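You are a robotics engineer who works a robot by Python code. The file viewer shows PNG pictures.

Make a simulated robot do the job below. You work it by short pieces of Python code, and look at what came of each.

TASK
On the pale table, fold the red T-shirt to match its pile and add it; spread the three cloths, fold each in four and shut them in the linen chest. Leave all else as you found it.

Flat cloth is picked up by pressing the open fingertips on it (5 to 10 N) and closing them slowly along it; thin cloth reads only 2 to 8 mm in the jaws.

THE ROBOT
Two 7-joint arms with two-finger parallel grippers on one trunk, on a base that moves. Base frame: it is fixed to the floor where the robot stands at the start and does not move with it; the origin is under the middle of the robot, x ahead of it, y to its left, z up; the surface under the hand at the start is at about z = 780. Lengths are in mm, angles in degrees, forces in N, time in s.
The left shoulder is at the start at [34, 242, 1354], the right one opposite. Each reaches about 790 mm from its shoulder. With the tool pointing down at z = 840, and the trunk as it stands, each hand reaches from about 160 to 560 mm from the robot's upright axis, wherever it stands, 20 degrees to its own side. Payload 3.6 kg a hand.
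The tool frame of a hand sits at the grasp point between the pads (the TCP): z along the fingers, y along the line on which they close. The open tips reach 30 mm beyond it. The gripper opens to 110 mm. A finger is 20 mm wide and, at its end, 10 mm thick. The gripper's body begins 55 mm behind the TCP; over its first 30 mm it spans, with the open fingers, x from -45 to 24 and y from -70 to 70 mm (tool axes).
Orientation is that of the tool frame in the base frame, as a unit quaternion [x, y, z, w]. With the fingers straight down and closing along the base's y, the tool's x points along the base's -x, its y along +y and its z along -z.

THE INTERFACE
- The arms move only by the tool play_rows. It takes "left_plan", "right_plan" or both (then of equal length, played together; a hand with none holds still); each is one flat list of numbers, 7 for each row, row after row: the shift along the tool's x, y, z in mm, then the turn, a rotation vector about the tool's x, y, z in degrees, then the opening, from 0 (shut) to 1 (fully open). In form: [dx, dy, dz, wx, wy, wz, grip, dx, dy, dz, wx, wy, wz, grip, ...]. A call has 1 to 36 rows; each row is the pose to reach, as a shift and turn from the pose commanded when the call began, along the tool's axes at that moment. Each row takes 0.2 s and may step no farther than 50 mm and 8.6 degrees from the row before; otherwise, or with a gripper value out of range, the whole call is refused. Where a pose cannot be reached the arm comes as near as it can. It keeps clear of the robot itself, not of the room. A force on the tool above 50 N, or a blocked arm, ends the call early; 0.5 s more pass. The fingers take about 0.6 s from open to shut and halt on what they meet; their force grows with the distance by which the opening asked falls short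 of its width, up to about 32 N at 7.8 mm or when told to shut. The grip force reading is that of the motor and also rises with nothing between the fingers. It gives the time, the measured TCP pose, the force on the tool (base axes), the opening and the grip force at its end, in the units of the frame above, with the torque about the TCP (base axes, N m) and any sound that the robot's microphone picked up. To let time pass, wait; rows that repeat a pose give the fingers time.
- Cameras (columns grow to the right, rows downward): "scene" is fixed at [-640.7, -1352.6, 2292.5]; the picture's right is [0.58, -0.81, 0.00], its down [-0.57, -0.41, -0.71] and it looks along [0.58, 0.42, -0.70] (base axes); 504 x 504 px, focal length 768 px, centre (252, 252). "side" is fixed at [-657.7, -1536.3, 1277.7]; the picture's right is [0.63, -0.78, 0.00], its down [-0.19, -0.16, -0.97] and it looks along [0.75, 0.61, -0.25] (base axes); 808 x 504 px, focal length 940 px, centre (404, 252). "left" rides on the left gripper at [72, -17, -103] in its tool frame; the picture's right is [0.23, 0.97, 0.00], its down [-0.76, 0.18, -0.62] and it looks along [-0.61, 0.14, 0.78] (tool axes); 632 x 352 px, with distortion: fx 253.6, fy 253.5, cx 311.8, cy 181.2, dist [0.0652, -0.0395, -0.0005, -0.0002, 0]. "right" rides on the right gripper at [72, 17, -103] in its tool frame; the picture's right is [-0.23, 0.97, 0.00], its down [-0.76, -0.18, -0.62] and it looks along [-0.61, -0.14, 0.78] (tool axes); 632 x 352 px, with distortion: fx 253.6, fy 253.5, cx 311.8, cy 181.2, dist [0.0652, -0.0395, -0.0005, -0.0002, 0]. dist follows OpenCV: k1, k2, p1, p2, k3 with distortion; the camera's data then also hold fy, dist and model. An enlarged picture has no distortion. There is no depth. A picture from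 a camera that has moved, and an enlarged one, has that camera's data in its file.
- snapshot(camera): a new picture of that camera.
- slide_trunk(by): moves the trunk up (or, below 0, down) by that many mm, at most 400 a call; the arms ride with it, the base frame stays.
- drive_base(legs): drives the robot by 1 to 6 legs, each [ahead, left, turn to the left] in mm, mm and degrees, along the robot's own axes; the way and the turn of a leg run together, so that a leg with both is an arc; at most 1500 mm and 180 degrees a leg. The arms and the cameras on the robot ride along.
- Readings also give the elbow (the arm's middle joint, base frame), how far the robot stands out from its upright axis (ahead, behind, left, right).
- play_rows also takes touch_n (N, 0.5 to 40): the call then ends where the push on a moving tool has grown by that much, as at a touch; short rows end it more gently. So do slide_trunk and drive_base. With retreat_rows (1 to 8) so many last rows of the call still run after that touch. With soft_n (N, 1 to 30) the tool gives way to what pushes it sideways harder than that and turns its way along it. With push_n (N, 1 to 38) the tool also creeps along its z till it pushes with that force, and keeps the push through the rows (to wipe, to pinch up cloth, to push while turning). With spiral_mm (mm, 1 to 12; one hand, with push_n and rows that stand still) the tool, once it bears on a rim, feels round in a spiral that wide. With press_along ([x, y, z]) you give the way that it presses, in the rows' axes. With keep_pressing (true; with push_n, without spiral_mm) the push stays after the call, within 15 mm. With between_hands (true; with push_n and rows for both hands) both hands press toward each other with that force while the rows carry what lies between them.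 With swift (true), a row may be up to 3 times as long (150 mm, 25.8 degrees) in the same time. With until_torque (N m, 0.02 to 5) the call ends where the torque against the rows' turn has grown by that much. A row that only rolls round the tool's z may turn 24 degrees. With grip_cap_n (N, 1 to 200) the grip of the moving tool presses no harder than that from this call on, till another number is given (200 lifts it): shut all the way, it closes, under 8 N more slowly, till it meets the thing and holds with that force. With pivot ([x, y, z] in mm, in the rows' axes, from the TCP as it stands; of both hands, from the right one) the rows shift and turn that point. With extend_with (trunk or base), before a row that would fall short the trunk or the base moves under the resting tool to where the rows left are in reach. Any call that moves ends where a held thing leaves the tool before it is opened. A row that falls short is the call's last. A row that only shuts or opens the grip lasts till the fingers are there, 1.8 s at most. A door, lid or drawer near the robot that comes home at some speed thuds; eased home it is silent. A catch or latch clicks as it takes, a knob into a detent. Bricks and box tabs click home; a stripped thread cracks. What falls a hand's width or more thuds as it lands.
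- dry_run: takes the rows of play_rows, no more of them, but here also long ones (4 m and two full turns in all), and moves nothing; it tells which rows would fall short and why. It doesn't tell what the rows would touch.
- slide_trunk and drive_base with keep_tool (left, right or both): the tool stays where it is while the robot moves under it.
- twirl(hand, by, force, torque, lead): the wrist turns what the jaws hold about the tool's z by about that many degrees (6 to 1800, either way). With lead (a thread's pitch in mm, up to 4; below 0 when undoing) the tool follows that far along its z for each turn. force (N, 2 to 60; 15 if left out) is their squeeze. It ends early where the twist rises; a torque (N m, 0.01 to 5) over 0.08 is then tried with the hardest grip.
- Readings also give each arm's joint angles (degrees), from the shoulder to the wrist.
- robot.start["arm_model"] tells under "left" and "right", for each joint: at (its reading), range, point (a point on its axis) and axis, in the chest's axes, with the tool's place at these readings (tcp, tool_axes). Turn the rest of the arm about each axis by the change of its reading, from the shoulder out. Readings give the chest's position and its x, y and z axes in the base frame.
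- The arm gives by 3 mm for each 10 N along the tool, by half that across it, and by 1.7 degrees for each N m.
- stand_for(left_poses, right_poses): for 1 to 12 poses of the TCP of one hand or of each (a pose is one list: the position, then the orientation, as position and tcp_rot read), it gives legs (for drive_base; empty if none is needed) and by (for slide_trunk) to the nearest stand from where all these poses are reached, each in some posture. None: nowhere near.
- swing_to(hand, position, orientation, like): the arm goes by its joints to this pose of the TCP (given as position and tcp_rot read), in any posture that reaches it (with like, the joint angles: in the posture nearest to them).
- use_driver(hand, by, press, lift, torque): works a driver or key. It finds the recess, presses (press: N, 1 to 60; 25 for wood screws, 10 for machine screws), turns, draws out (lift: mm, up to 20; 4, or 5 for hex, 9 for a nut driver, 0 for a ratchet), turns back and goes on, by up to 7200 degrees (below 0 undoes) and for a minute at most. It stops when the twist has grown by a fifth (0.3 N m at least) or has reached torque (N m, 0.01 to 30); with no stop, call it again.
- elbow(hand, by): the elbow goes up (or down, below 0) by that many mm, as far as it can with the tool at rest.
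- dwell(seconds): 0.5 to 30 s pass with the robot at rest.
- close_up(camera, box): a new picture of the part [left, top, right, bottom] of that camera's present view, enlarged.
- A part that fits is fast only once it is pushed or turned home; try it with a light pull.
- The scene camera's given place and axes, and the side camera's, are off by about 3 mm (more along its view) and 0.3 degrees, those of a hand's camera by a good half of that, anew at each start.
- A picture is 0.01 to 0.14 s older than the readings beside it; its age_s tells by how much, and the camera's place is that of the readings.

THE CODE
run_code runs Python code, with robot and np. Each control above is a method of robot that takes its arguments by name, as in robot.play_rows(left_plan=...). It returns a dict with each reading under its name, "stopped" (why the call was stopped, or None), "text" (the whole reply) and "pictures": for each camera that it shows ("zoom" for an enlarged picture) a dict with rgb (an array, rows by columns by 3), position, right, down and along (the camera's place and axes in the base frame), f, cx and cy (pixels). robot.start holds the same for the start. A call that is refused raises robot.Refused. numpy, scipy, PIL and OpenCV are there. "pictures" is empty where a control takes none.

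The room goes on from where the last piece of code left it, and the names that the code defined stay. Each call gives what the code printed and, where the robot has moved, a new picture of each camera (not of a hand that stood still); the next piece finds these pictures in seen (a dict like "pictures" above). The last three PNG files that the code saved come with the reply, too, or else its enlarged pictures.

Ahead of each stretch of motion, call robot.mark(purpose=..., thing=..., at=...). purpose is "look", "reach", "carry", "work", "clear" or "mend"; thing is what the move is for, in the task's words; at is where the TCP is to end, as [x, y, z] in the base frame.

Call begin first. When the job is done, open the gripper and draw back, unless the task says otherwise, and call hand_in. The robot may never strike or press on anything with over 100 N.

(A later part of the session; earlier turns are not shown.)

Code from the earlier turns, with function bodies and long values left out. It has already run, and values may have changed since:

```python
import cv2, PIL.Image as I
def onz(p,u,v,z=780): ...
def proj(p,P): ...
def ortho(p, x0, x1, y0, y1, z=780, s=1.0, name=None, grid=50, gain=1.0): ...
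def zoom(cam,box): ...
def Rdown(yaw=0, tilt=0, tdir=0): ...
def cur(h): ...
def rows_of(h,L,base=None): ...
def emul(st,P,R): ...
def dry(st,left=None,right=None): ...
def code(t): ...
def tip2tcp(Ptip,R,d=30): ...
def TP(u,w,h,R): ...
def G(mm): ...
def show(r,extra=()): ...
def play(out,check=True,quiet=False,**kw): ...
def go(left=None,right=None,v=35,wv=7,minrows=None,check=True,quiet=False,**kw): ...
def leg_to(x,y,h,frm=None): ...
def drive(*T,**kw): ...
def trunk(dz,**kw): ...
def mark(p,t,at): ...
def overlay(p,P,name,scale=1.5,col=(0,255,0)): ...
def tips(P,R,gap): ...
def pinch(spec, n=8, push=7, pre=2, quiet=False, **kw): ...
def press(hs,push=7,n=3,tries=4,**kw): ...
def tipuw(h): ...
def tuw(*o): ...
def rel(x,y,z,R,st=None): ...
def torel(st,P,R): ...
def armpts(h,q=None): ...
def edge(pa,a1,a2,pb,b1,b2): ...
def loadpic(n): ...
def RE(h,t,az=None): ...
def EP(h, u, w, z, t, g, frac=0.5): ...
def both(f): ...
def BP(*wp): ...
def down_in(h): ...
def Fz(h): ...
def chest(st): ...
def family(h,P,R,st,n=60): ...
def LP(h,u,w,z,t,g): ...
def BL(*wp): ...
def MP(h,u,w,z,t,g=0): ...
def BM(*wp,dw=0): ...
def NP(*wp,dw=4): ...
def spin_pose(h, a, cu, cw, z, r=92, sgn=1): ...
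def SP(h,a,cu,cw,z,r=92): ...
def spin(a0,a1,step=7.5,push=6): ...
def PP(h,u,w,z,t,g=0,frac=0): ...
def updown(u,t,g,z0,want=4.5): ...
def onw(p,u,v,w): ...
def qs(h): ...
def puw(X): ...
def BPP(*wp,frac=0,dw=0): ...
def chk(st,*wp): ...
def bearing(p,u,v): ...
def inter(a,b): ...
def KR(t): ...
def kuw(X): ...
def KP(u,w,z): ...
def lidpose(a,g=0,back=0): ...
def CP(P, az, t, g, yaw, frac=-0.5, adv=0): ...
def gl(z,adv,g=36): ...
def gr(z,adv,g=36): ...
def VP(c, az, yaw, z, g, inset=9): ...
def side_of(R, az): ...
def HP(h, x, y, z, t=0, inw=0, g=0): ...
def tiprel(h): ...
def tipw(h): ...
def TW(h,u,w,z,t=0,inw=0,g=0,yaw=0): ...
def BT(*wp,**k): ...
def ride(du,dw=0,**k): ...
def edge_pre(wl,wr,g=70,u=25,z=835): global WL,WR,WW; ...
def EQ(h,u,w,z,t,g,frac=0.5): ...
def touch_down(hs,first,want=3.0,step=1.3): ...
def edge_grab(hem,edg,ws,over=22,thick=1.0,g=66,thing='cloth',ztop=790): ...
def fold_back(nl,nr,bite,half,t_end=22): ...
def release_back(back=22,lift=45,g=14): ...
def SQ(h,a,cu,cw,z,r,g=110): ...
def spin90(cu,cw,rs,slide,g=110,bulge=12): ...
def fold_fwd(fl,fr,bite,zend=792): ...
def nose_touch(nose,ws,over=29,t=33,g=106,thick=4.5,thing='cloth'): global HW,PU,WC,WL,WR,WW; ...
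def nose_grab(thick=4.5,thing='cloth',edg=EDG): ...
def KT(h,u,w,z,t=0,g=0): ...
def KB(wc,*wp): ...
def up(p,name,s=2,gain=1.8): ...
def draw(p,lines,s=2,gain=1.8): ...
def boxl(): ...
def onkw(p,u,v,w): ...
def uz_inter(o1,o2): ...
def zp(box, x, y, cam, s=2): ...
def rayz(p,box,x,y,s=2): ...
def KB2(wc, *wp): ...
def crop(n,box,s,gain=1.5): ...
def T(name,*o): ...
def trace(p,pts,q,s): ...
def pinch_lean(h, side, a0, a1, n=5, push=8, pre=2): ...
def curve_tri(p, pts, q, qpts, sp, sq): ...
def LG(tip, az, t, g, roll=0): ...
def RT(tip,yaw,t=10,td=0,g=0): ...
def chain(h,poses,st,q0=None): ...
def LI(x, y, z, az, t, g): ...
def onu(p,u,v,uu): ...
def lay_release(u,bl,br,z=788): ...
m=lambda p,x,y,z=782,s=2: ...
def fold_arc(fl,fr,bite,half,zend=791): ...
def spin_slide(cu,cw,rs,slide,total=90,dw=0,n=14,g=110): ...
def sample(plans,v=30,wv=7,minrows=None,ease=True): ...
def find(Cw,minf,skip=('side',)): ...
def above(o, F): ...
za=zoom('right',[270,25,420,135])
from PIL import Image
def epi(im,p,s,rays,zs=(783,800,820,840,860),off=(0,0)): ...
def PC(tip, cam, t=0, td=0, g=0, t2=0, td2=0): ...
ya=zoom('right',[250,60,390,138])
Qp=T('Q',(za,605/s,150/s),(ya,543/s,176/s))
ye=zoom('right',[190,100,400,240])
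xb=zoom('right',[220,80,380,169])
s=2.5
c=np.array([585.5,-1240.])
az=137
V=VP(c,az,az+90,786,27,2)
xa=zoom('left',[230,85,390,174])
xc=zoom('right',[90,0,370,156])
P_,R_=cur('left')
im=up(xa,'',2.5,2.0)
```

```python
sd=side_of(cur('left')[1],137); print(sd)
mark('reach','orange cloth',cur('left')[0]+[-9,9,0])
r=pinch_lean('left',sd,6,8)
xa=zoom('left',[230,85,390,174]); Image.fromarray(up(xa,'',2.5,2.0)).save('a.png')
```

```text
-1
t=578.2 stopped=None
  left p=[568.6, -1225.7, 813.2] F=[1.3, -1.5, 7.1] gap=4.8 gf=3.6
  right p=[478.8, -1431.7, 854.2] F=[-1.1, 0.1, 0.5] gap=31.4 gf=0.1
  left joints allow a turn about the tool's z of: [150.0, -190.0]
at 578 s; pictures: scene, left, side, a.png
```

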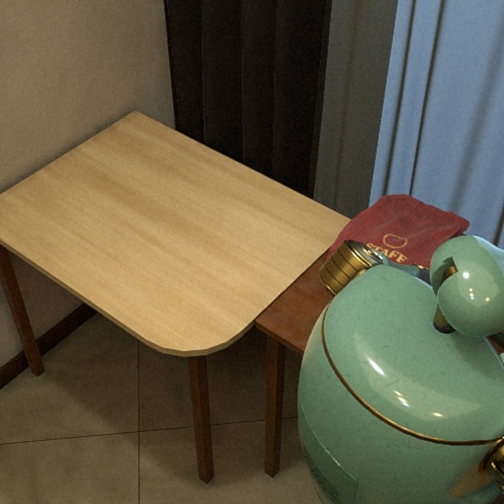

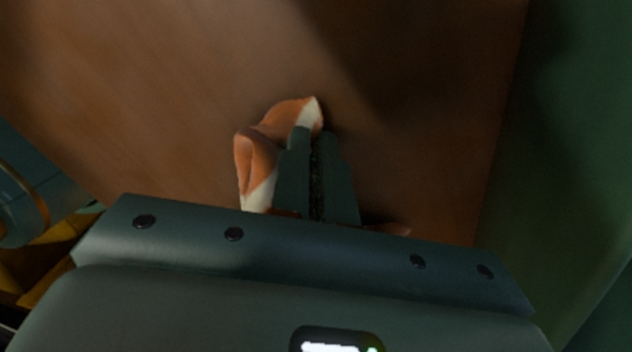

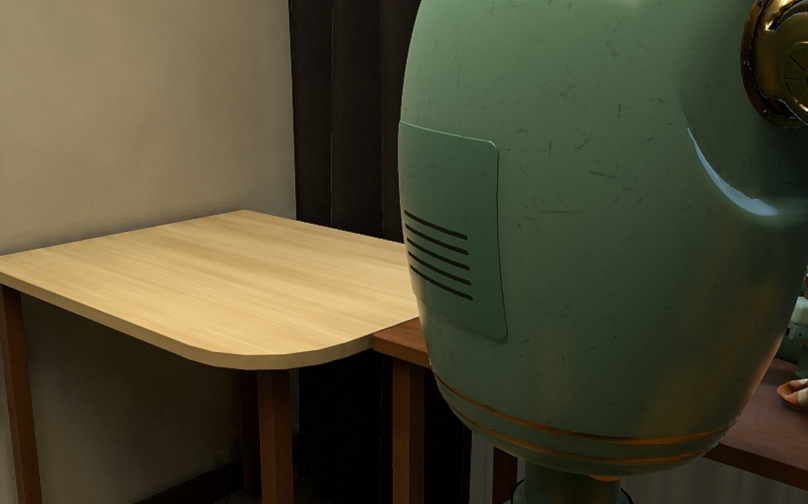

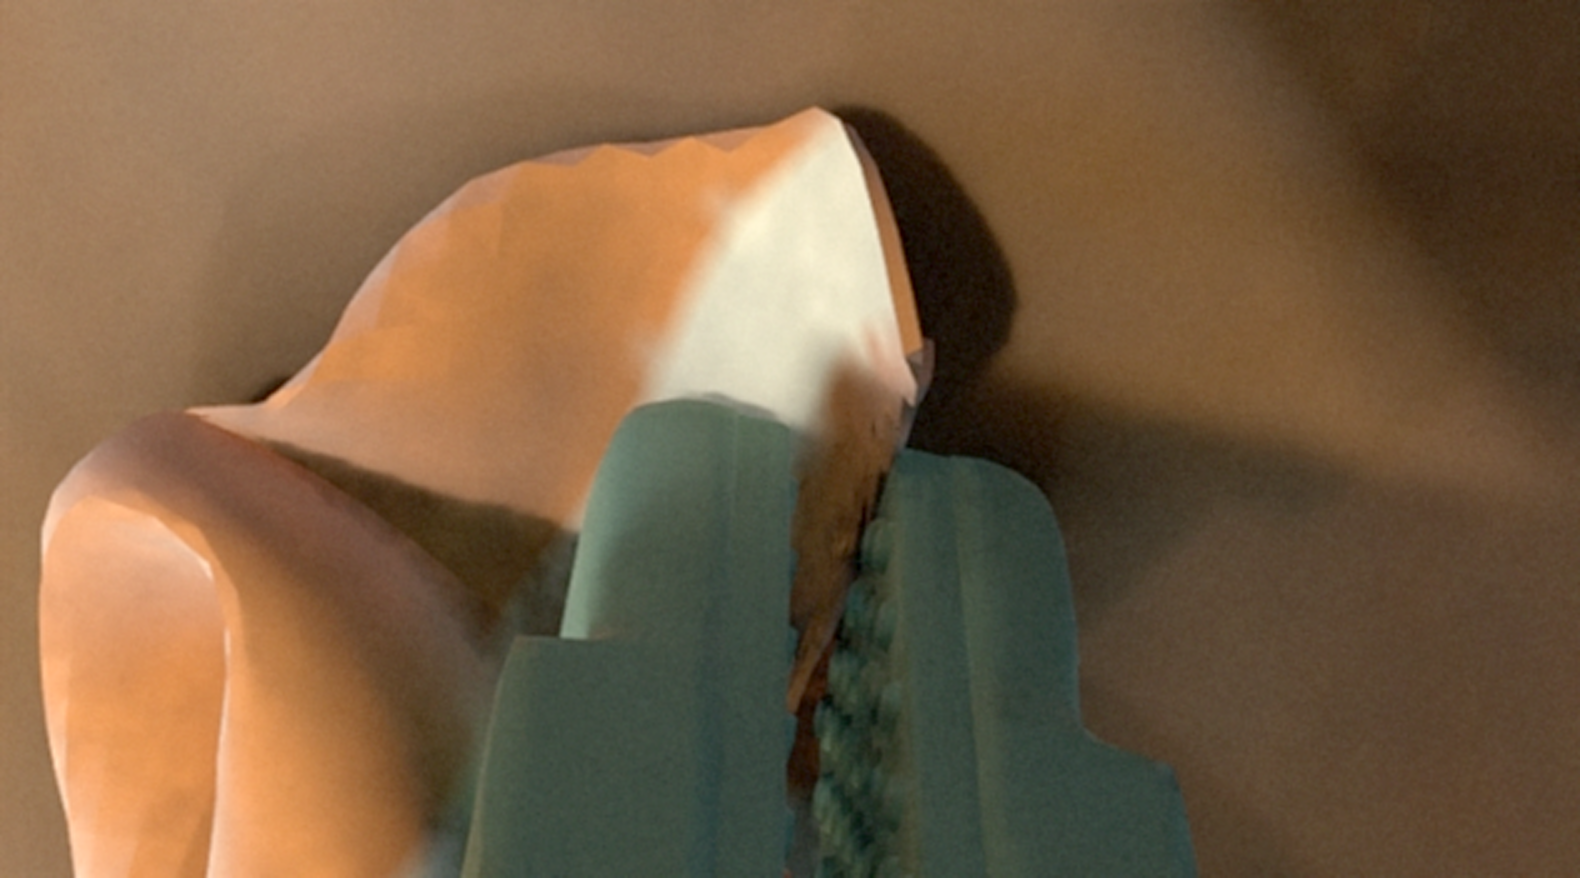

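```python
P_,R_=cur('left')
Lp=[(P_+[0,0,1],R_,0),PC((558,-1214,815),52,4,137),PC((540,-1200,868),60,0,137)]
mark('carry','orange cloth',Lp[-1][0])
r=go(left=Lp,v=22,minrows=[1.5,0.3,0.3])
xb=zoom('right',[220,80,380,169]); Image.fromarray(up(xb,'',2.5,1.9)).save('b.png')
xc=zoom('right',[40,0,370,184]); Image.fromarray(up(xc,'',2.5,1.9)).save('c.png')
```

```text
t=580.0 stopped=None
  left p=[540.2, -1197.9, 895.0] F=[-0.1, -0.3, -0.7] gap=2.2 gf=32.2
  right p=[479.1, -1431.7, 854.1] F=[-0.9, 0.0, 0.3] gap=31.4 gf=0.0
  left joints allow a turn about the tool's z of: [190.0, -160.0]
at 580 s; pictures: scene, left, side, b.png, c.png
```

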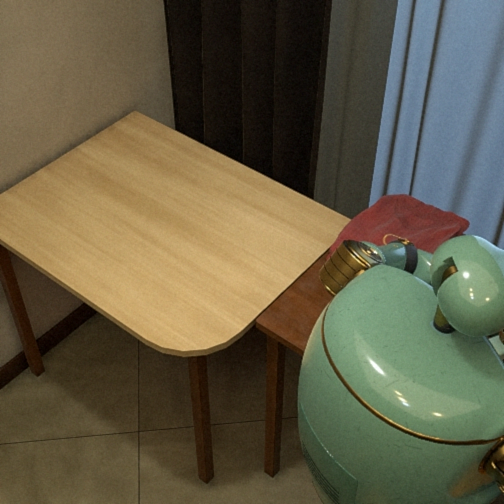

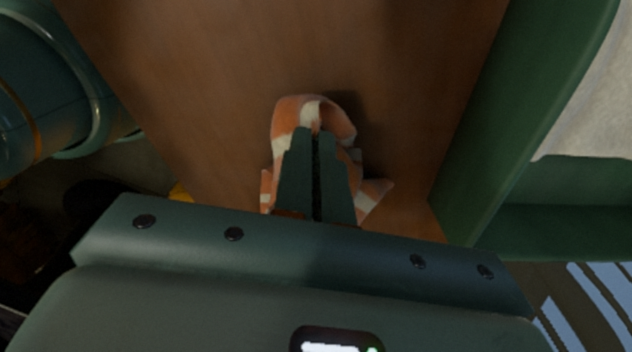

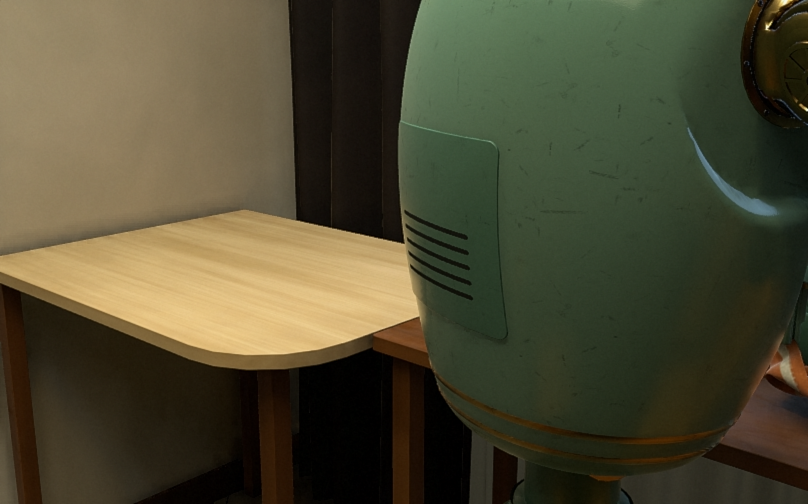

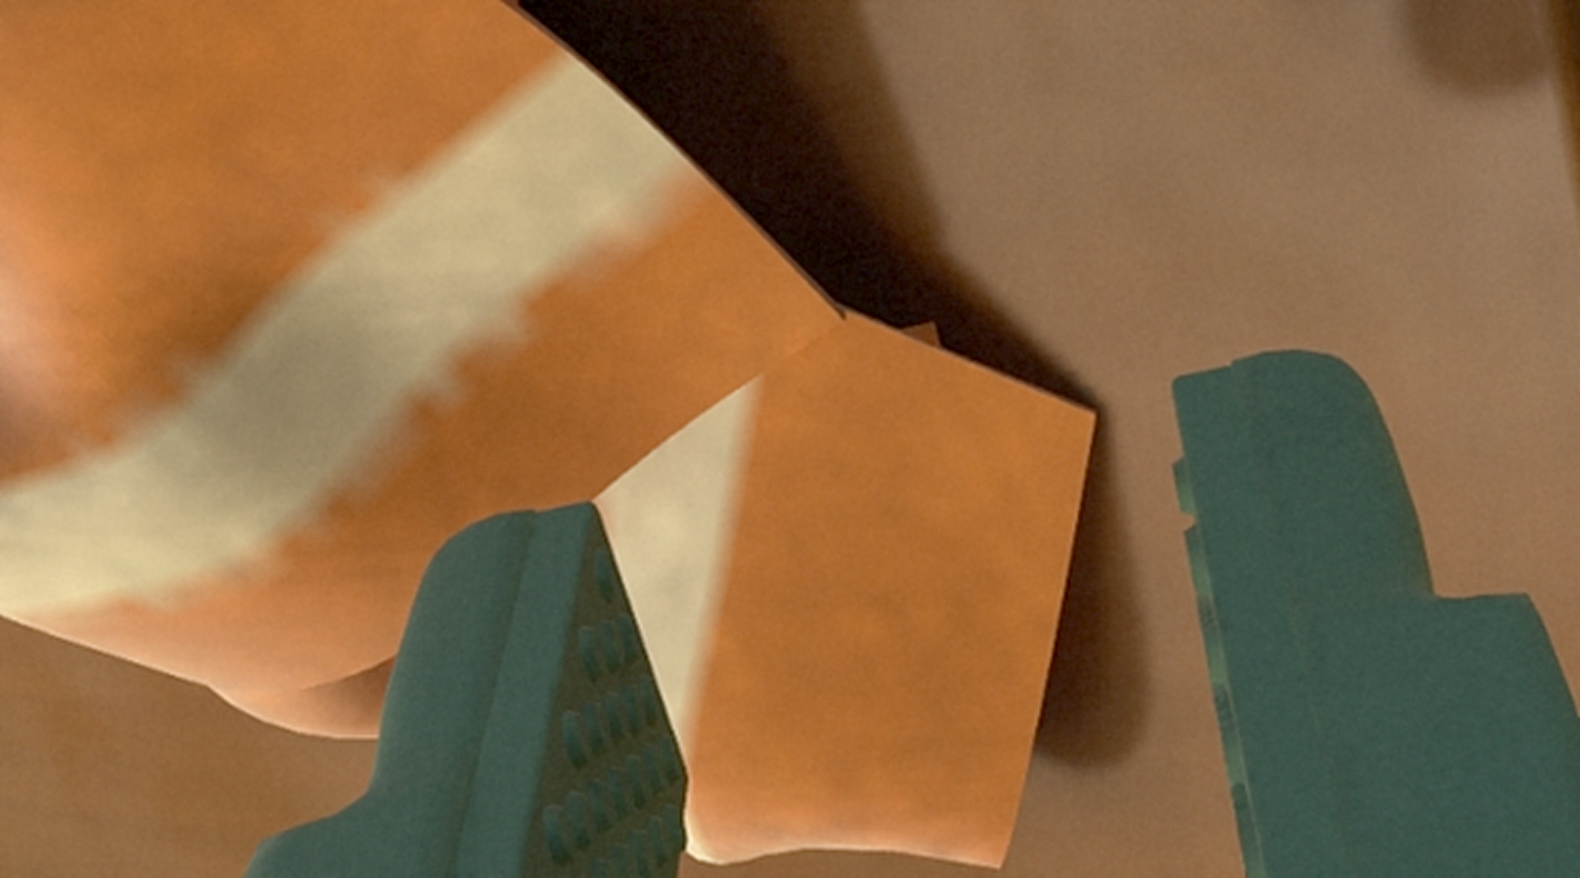

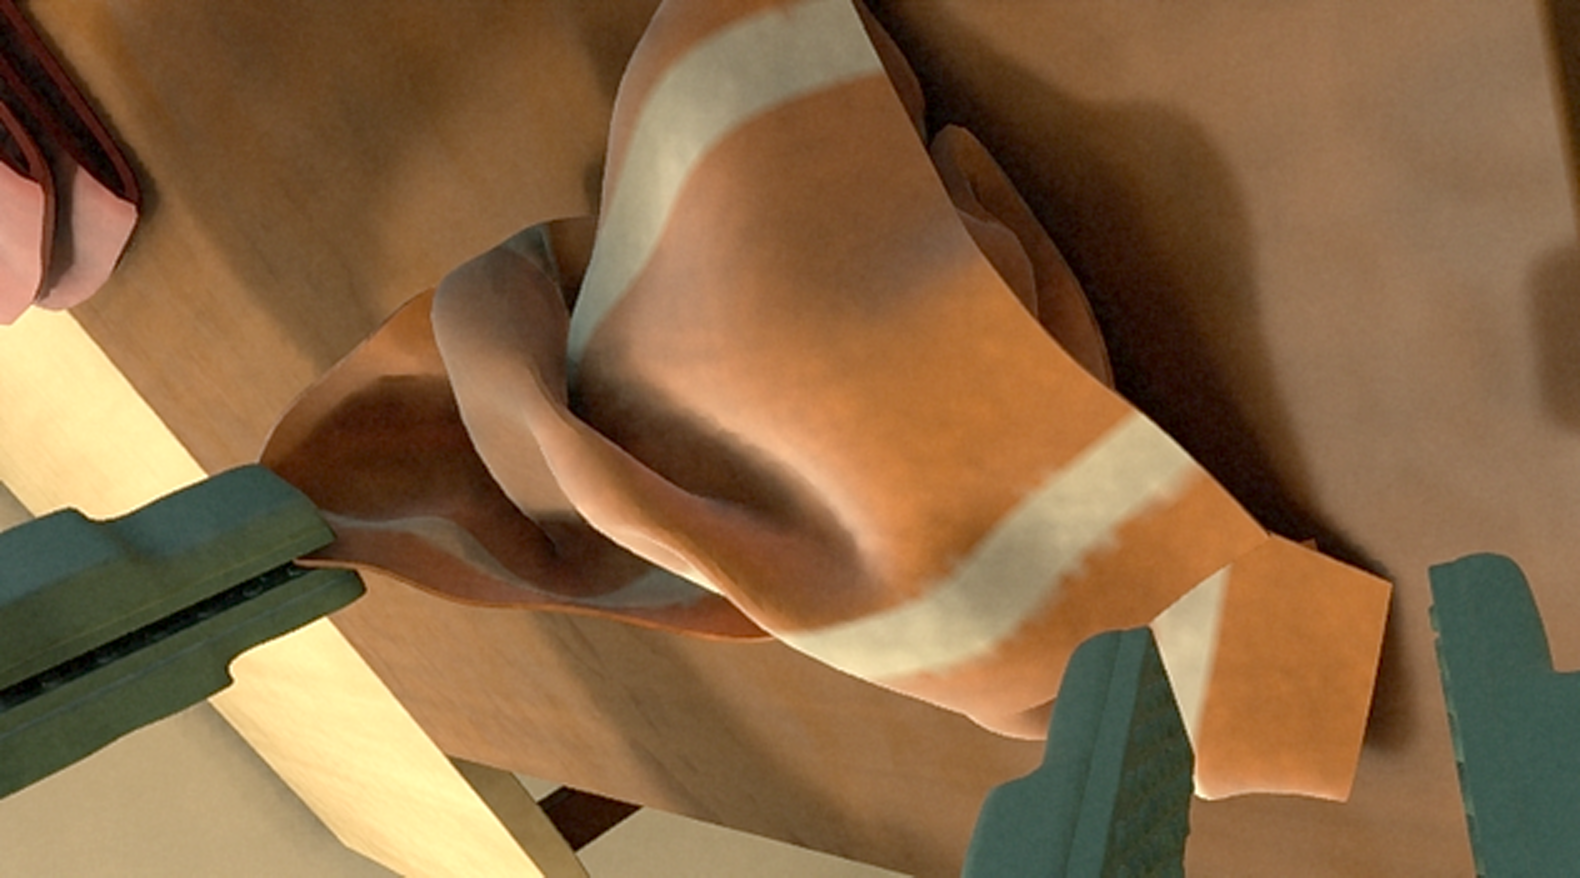

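```python
s=2.5
T('Q',(xb,1095/s,413/s),(ya,543/s,176/s)); T('T',(xb,1001/s,866/s),(ya,1153/s,200/s))
print('stripe'); curve_tri(xb,[(763,380),(745,500),(720,650),(697,780)],ya,[(760,540),(870,582),(900,588),(1000,607),(1100,592),(1180,545)],s,s)
print('edge'); curve_tri(xb,[(1030,385),(970,358),(900,330),(845,308)],ya,[(543,176),(523,335),(495,560)],s,s)
curve_tri(xb,[(1030,385),(970,358),(900,330),(845,308)],za,[(605,150),(594,235),(570,420)],s,s)
for z in (787,792,797,802): print(z,onz(xb,845/s,317/s,z).round(1),onz(xb,700/s,172/s,z+2).round(1),onz(xb,572/s,53/s,z+5).round(1),'hem',onz(xb,600/s,495/s,z+12).round(1))
print(xb['position'])
```

```text
Q [  468.4 -1390.1   780.6] [0.1 0.1]
T [  430.4 -1371.    791.5] [0.1 0.1]
stripe
(763, 380) [  474. -1352.   781.] [2.4 2.4]
(745, 500) [  469. -1361.   793.] [0.2 0.2]
(720, 650) [  460. -1362.   803.] [0. 0.]
(697, 780) [  451. -1359.   809.] [0. 0.]
edge
(1030, 385) [  472. -1386.   782.] [0.1 0.1]
(970, 358) [  475. -1383.   784.] [0.1 0.1]
(900, 330) [  479. -1379.   786.] [0.1 0.1]
(845, 308) [  483. -1376.   788.] [0.1 0.1]
(1030, 385) [  473. -1387.   784.] [0. 0.]
(970, 358) [  476. -1384.   785.] [0.1 0.1]
(900, 330) [  480. -1380.   787.] [0. 0.]
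(845, 308) [  483. -1377.   789.] [0.2 0.2]
787 [  481.4 -1374.2   787. ] [  495.4 -1367.1   789. ] [  507.  -1362.2   792. ] hem [  473.2 -1350.8   799. ]
792 [  483.4 -1379.3   792. ] [  496.9 -1372.6   794. ] [  508.1 -1367.9   797. ] hem [  475.7 -1357.2   804. ]
797 [  485.4 -1384.4   797. ] [  498.4 -1378.    799. ] [  509.3 -1373.7   802. ] hem [  478.2 -1363.7   809. ]
802 [  487.4 -1389.4   802. ] [  500.  -1383.4   804. ] [  510.4 -1379.4   807. ] hem [  480.7 -1370.2   814. ]
[  537.9 -1517.7   927.8]
at 580 s; pictures: none, as the robot has not moved
```

```python
c0=np.array([488.,-1373.]); dd=np.array([np.cos(np.radians(-38)),np.sin(np.radians(-38))])
Rp=[PC((485,-1390,826),-10,16,80,30),PC((*(c0-2*dd),814),-10,2,80,30),PC((*(c0+1*dd),803),-10,0,80,30),PC((*(c0+18*dd),794),-10,0,80,30),PC((*(c0+21*dd),786),-10,0,80,30)]
print(dry(None,right=Rp))
mark('reach','orange cloth',Rp[-1][0])
r=go(right=Rp,v=[25,15,9,8,8])
press(['right'],6)
xb=zoom('right',[220,70,400,170]); Image.fromarray(up(xb,'',2.5,1.9)).save('b.png')
```

```text
every row is in reach
t=582.8 stopped=None
  left p=[539.7, -1198.9, 894.5] F=[-0.1, 0.1, -0.6] gap=2.2 gf=32.0
  right p=[503.8, -1386.0, 816.4] F=[0.4, 0.0, 0.2] gap=31.4 gf=0.1
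  right joints allow a turn about the tool's z of: [140.0, -60.0]
press [('right', 812.9, [-0.4, -0.2, 7.6])] 583.6
at 584 s; pictures: scene, right, side, b.png
```

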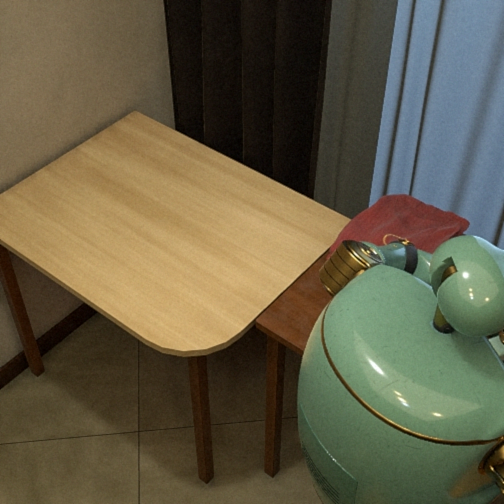

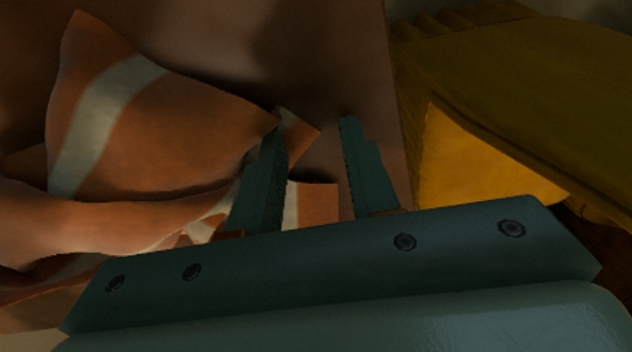

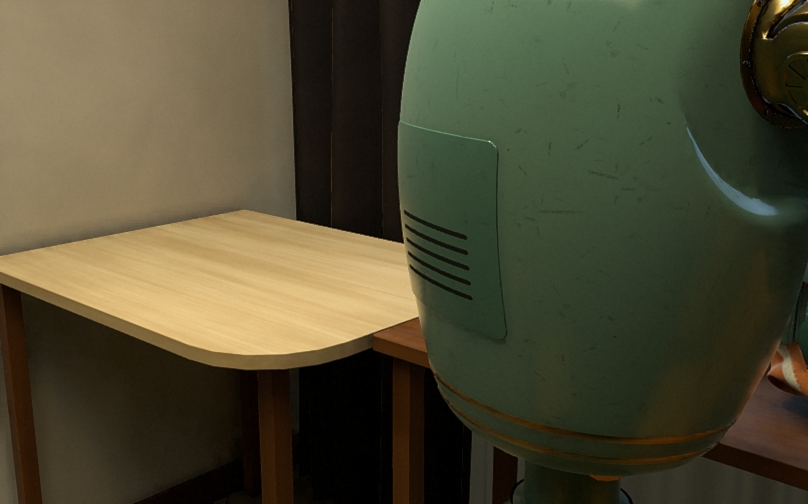

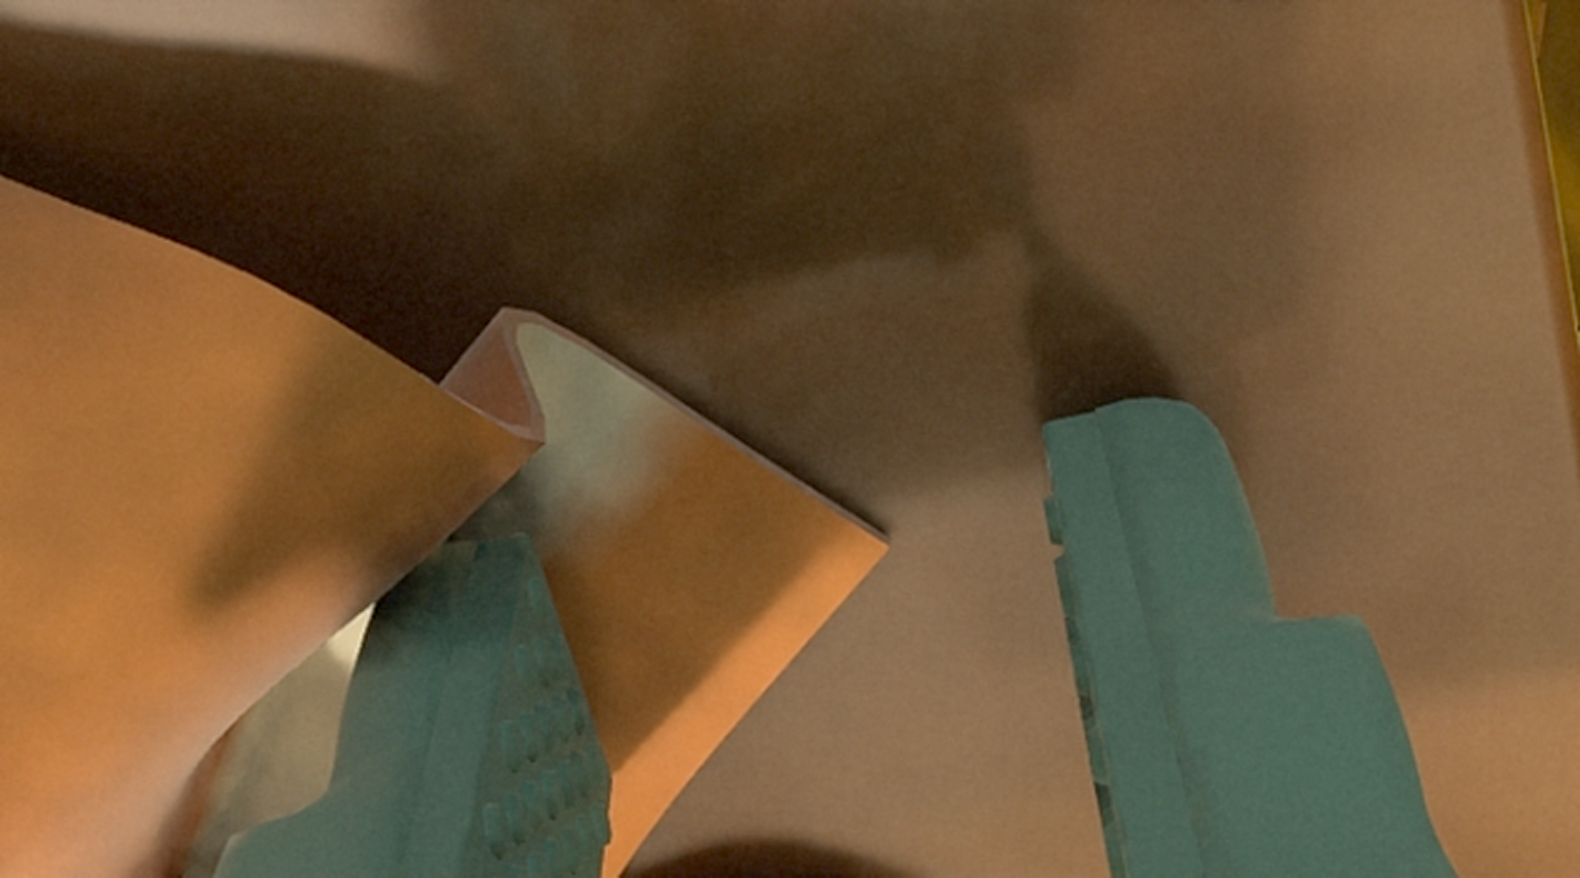

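```python
sd=side_of(cur('right')[1],80); print(sd)
mark('reach','orange cloth',cur('right')[0]+[2,12,0])
r=pinch_lean('right',sd,5,8)
xb=zoom('right',[220,70,400,170]); Image.fromarray(up(xb,'',2.5,1.9)).save('b.png')
```

```text
-1
t=585.6 stopped=None
  left p=[539.6, -1198.8, 894.6] F=[-0.1, -0.2, -0.6] gap=2.2 gf=31.8
  right p=[505.8, -1377.7, 812.4] F=[-0.5, -1.9, 6.7] gap=0.0 gf=24.4
  right joints allow a turn about the tool's z of: [170.0, -60.0]
at 586 s; pictures: scene, right, side, b.png
```

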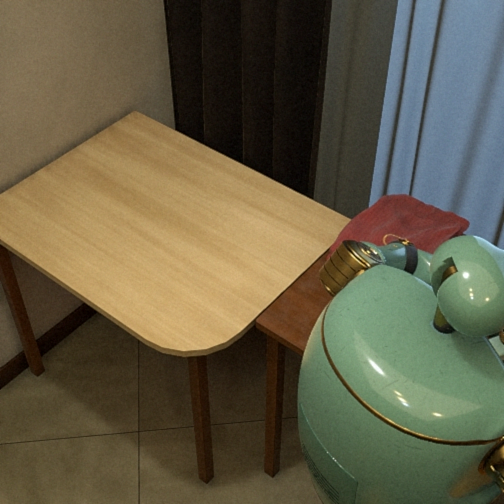

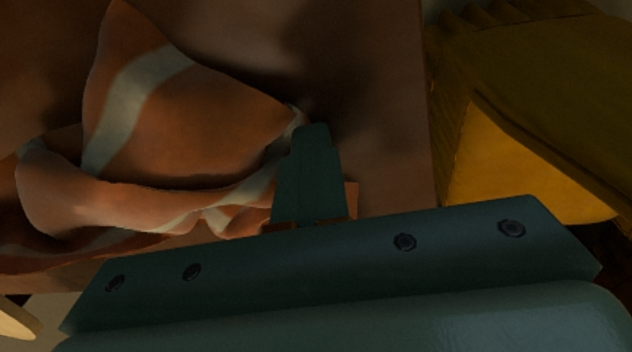

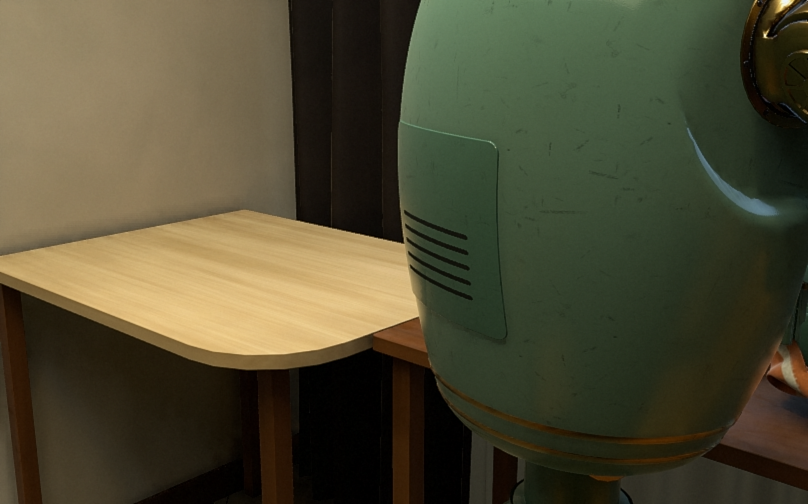

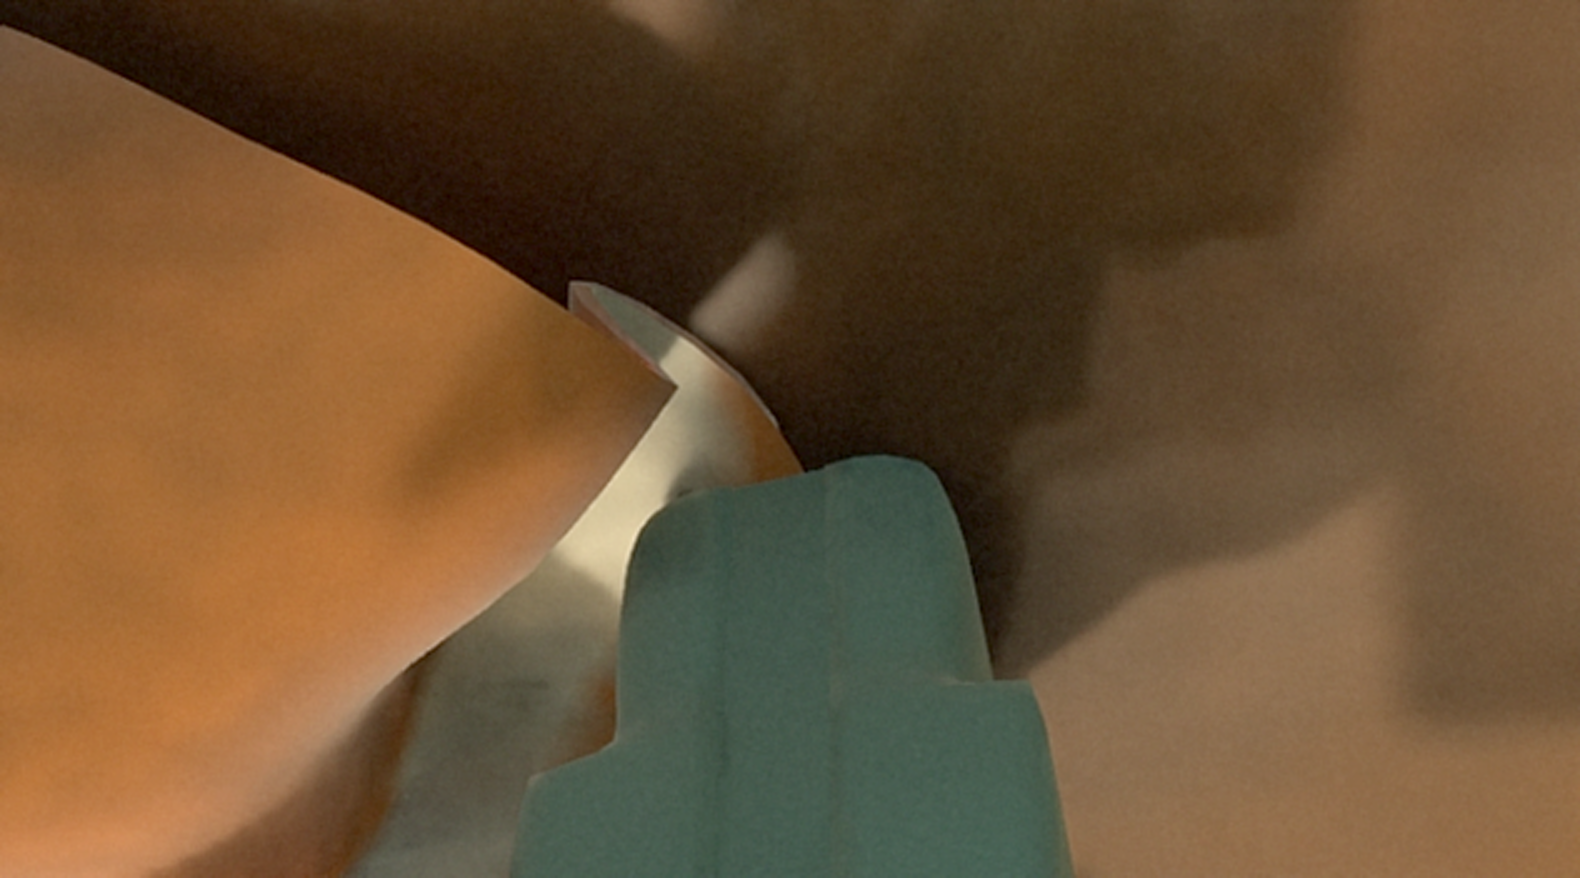

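```python
P_,R_=cur('right')
Rp=[(P_+[0,0,1],R_,0),PC((502,-1374,808),-16,3,80)]
mark('carry','orange cloth',Rp[-1][0])
r=go(right=Rp,v=15,minrows=[1.0,0.3])
xb=zoom('right',[220,70,400,170]); Image.fromarray(up(xb,'',2.5,1.9)).save('b.png')
```

```text
t=586.8 stopped=stopped in row 4 (right hand): the held thing left the tool; the commanded pose is now the measured one
  left p=[540.3, -1199.1, 895.1] F=[-0.3, 0.0, -0.6] gap=2.2 gf=32.3
  right p=[501.9, -1375.8, 835.0] F=[0.1, -0.6, 0.1] gap=0.0 gf=24.0
  right joints allow a turn about the tool's z of: [160.0, -70.0] | stopped in row 4 (right hand): the held thing left the tool; the commanded pose is now the measured one
at 587 s; pictures: scene, right, side, b.png
```

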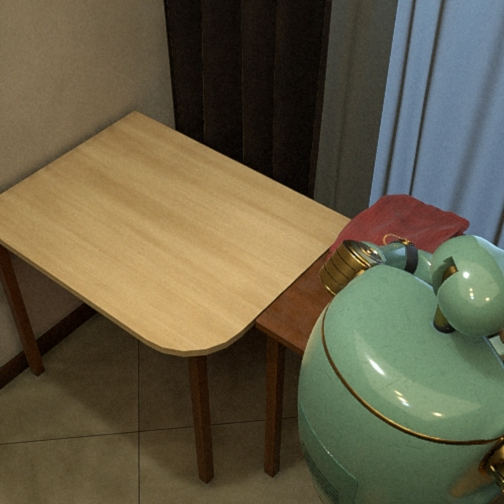

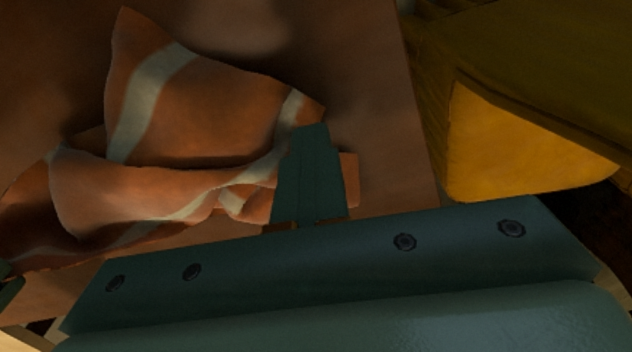

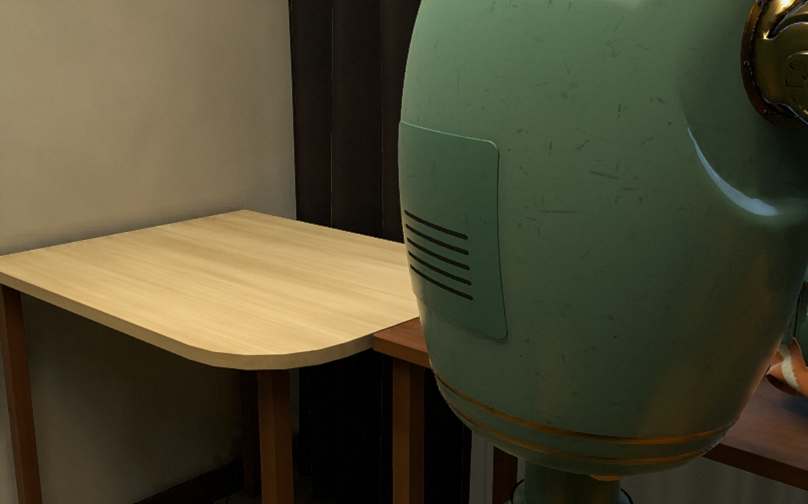

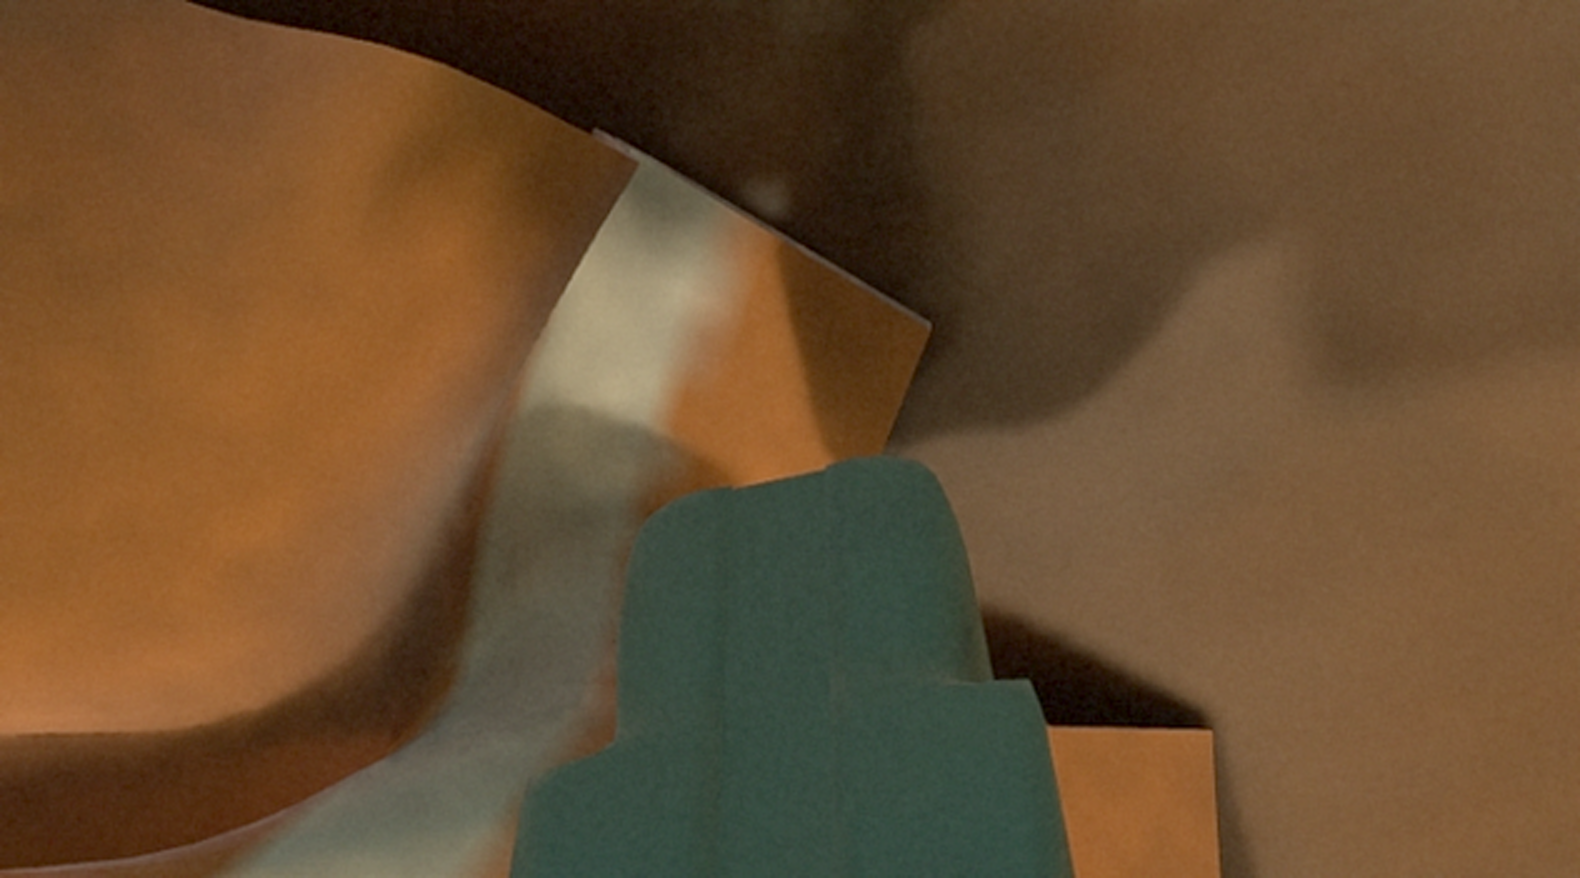

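```python
s=2.5
for n,(a,b,z) in dict(P=(932,325,783),hem=(885,452,783),long=(597,130,783),fold=(640,162,795),fold2=(520,380,800),fold3=(400,630,810),st1=(660,420,784),st2=(620,590,787),st3=(590,720,795),Q=(1211,730,783),Qe=(1045,727,788)).items(): print(n,onz(xb,a/s,b/s,z).round(1))
im=ortho(seen['right'],450,580,-1420,-1290,z=784,s=7,grid=20,gain=2.2); Image.fromarray(im).save('a.png')
```

```text
P [  507.2 -1386.3   783. ]
hem [  500.  -1378.8   783. ]
long [  530.3 -1372.3   783. ]
fold [  530.1 -1377.2   795. ]
fold2 [  522.8 -1364.1   800. ]
fold3 [  515.  -1351.2   810. ]
st1 [  510.3 -1365.4   784. ]
st2 [  500.9 -1356.5   787. ]
st3 [  495.9 -1351.8   795. ]
Q [  466.2 -1390.9   783. ]
Qe [  475.5 -1380.3   788. ]
at 587 s; pictures: a.png
```

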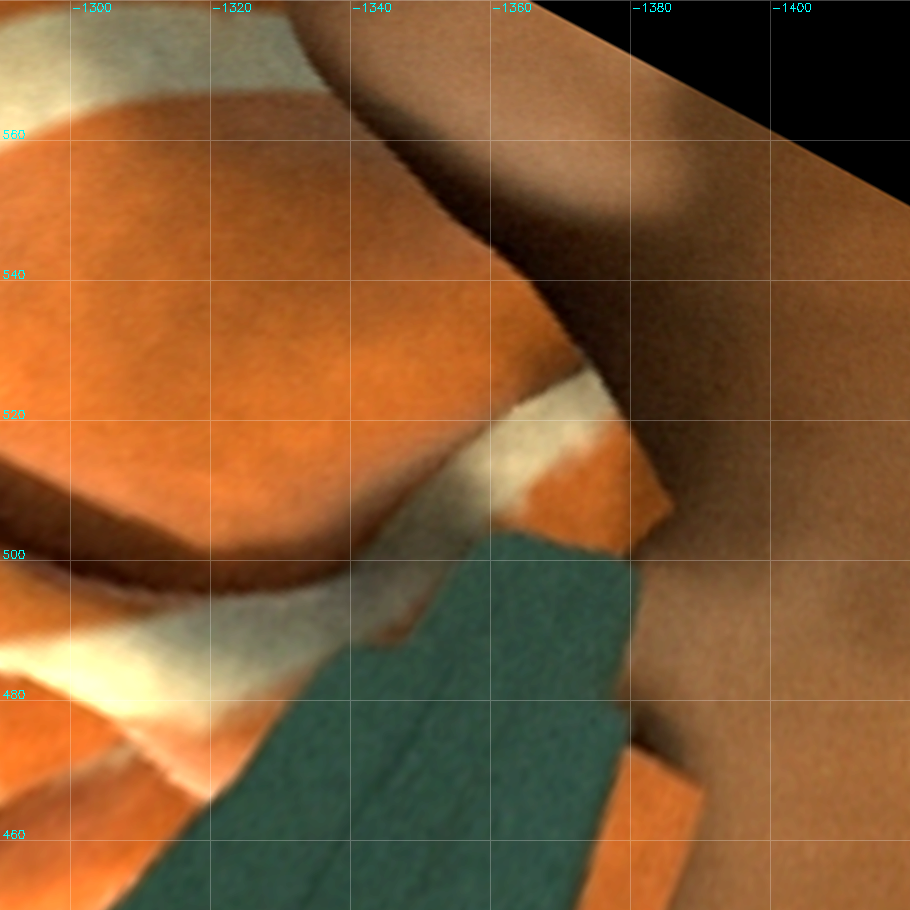

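```python
c=np.array([507.2,-1386.3]); az=102
V=VP(c,az,az+90,785,23,7); print(V[0],V[1].apply([1,0,0]))
mark('mend','orange cloth',V[0])
r=go(right=[(V[0]+[0,-2,16],Rdown(az+80),V[2]),V],v=[14,10],minrows=[2,0.3])
press(['right'],7)
xb=zoom('right',[220,70,400,170]); Image.fromarray(up(xb,'',2.5,1.9)).save('b.png')
```

```text
[  503.4 -1368.2   815. ] [1.  0.2 0. ]
t=588.4 stopped=None
  left p=[540.0, -1199.1, 895.2] F=[-0.6, -0.1, -0.5] gap=2.2 gf=32.2
  right p=[503.5, -1368.5, 816.2] F=[0.3, 0.0, 3.2] gap=22.9 gf=0.1
  right joints allow a turn about the tool's z of: [160.0, -40.0]
press [('right', 815.7, [-0.2, -0.5, 5.9])] 589.1
at 589 s; pictures: scene, right, side, b.png
```

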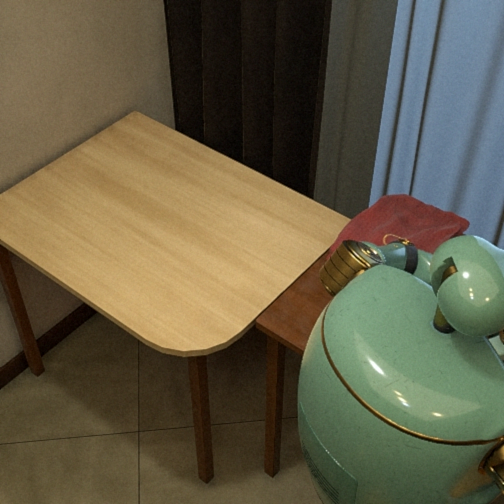

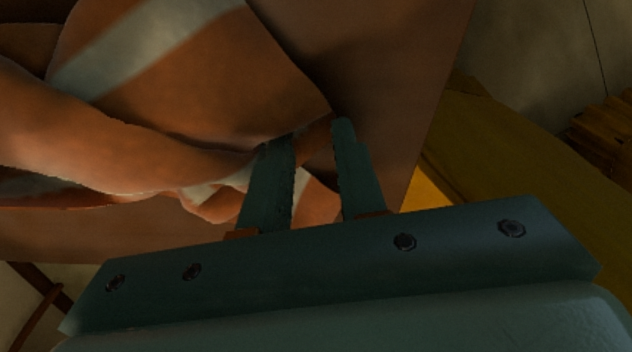

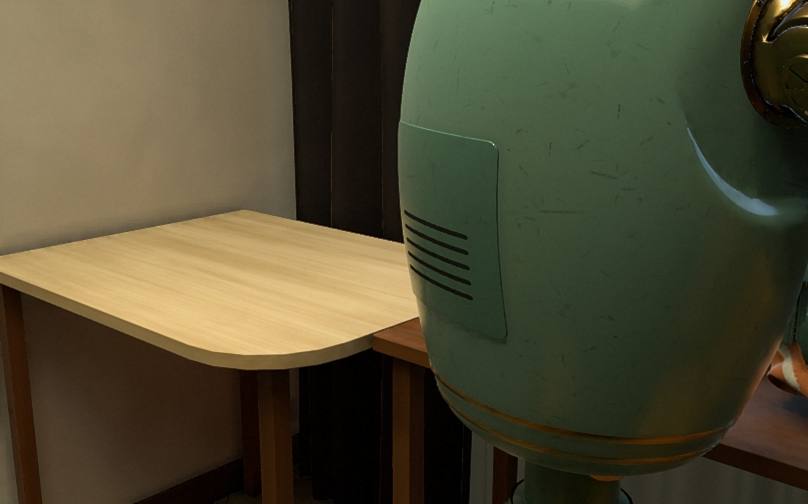

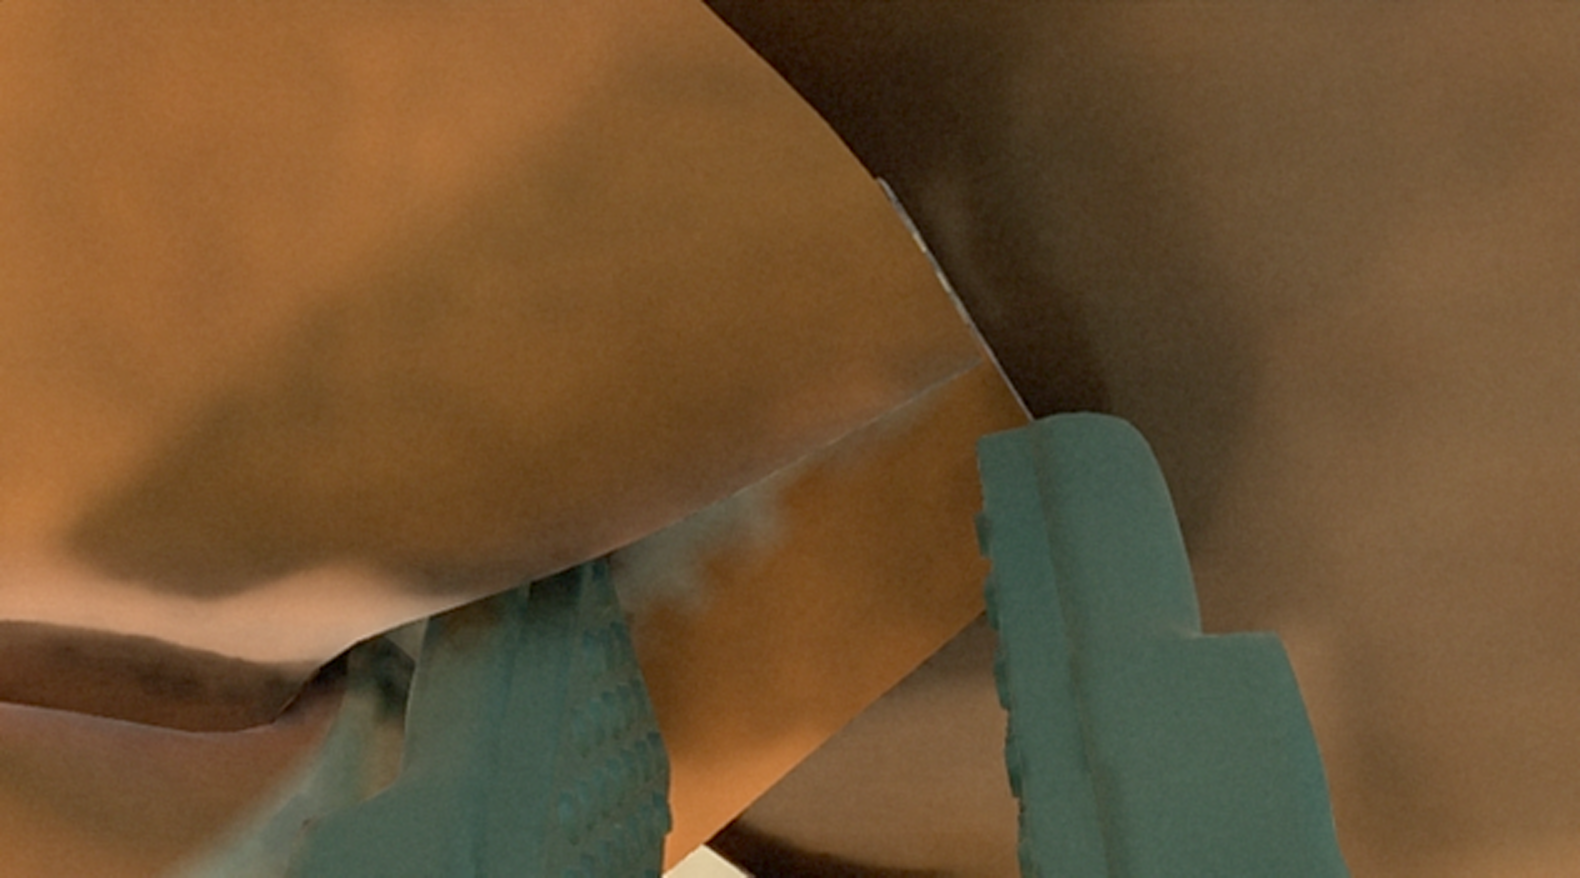

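```python
sd=side_of(cur('right')[1],102); print(sd)
mark('mend','orange cloth',cur('right')[0]+[-1,6,0])
r=pinch_lean('right',sd,10,14,n=5,push=8,pre=3)
xb=zoom('right',[220,70,400,170]); Image.fromarray(up(xb,'',2.5,1.9)).save('b.png')
```

```text
-1
t=591.1 stopped=None
  left p=[539.9, -1199.0, 895.3] F=[-0.3, 0.0, -0.6] gap=2.2 gf=32.0
  right p=[503.3, -1366.1, 812.8] F=[-0.1, -1.5, 6.8] gap=0.0 gf=24.9
  right joints allow a turn about the tool's z of: [300.0, -30.0]
at 591 s; pictures: scene, right, side, b.png
```

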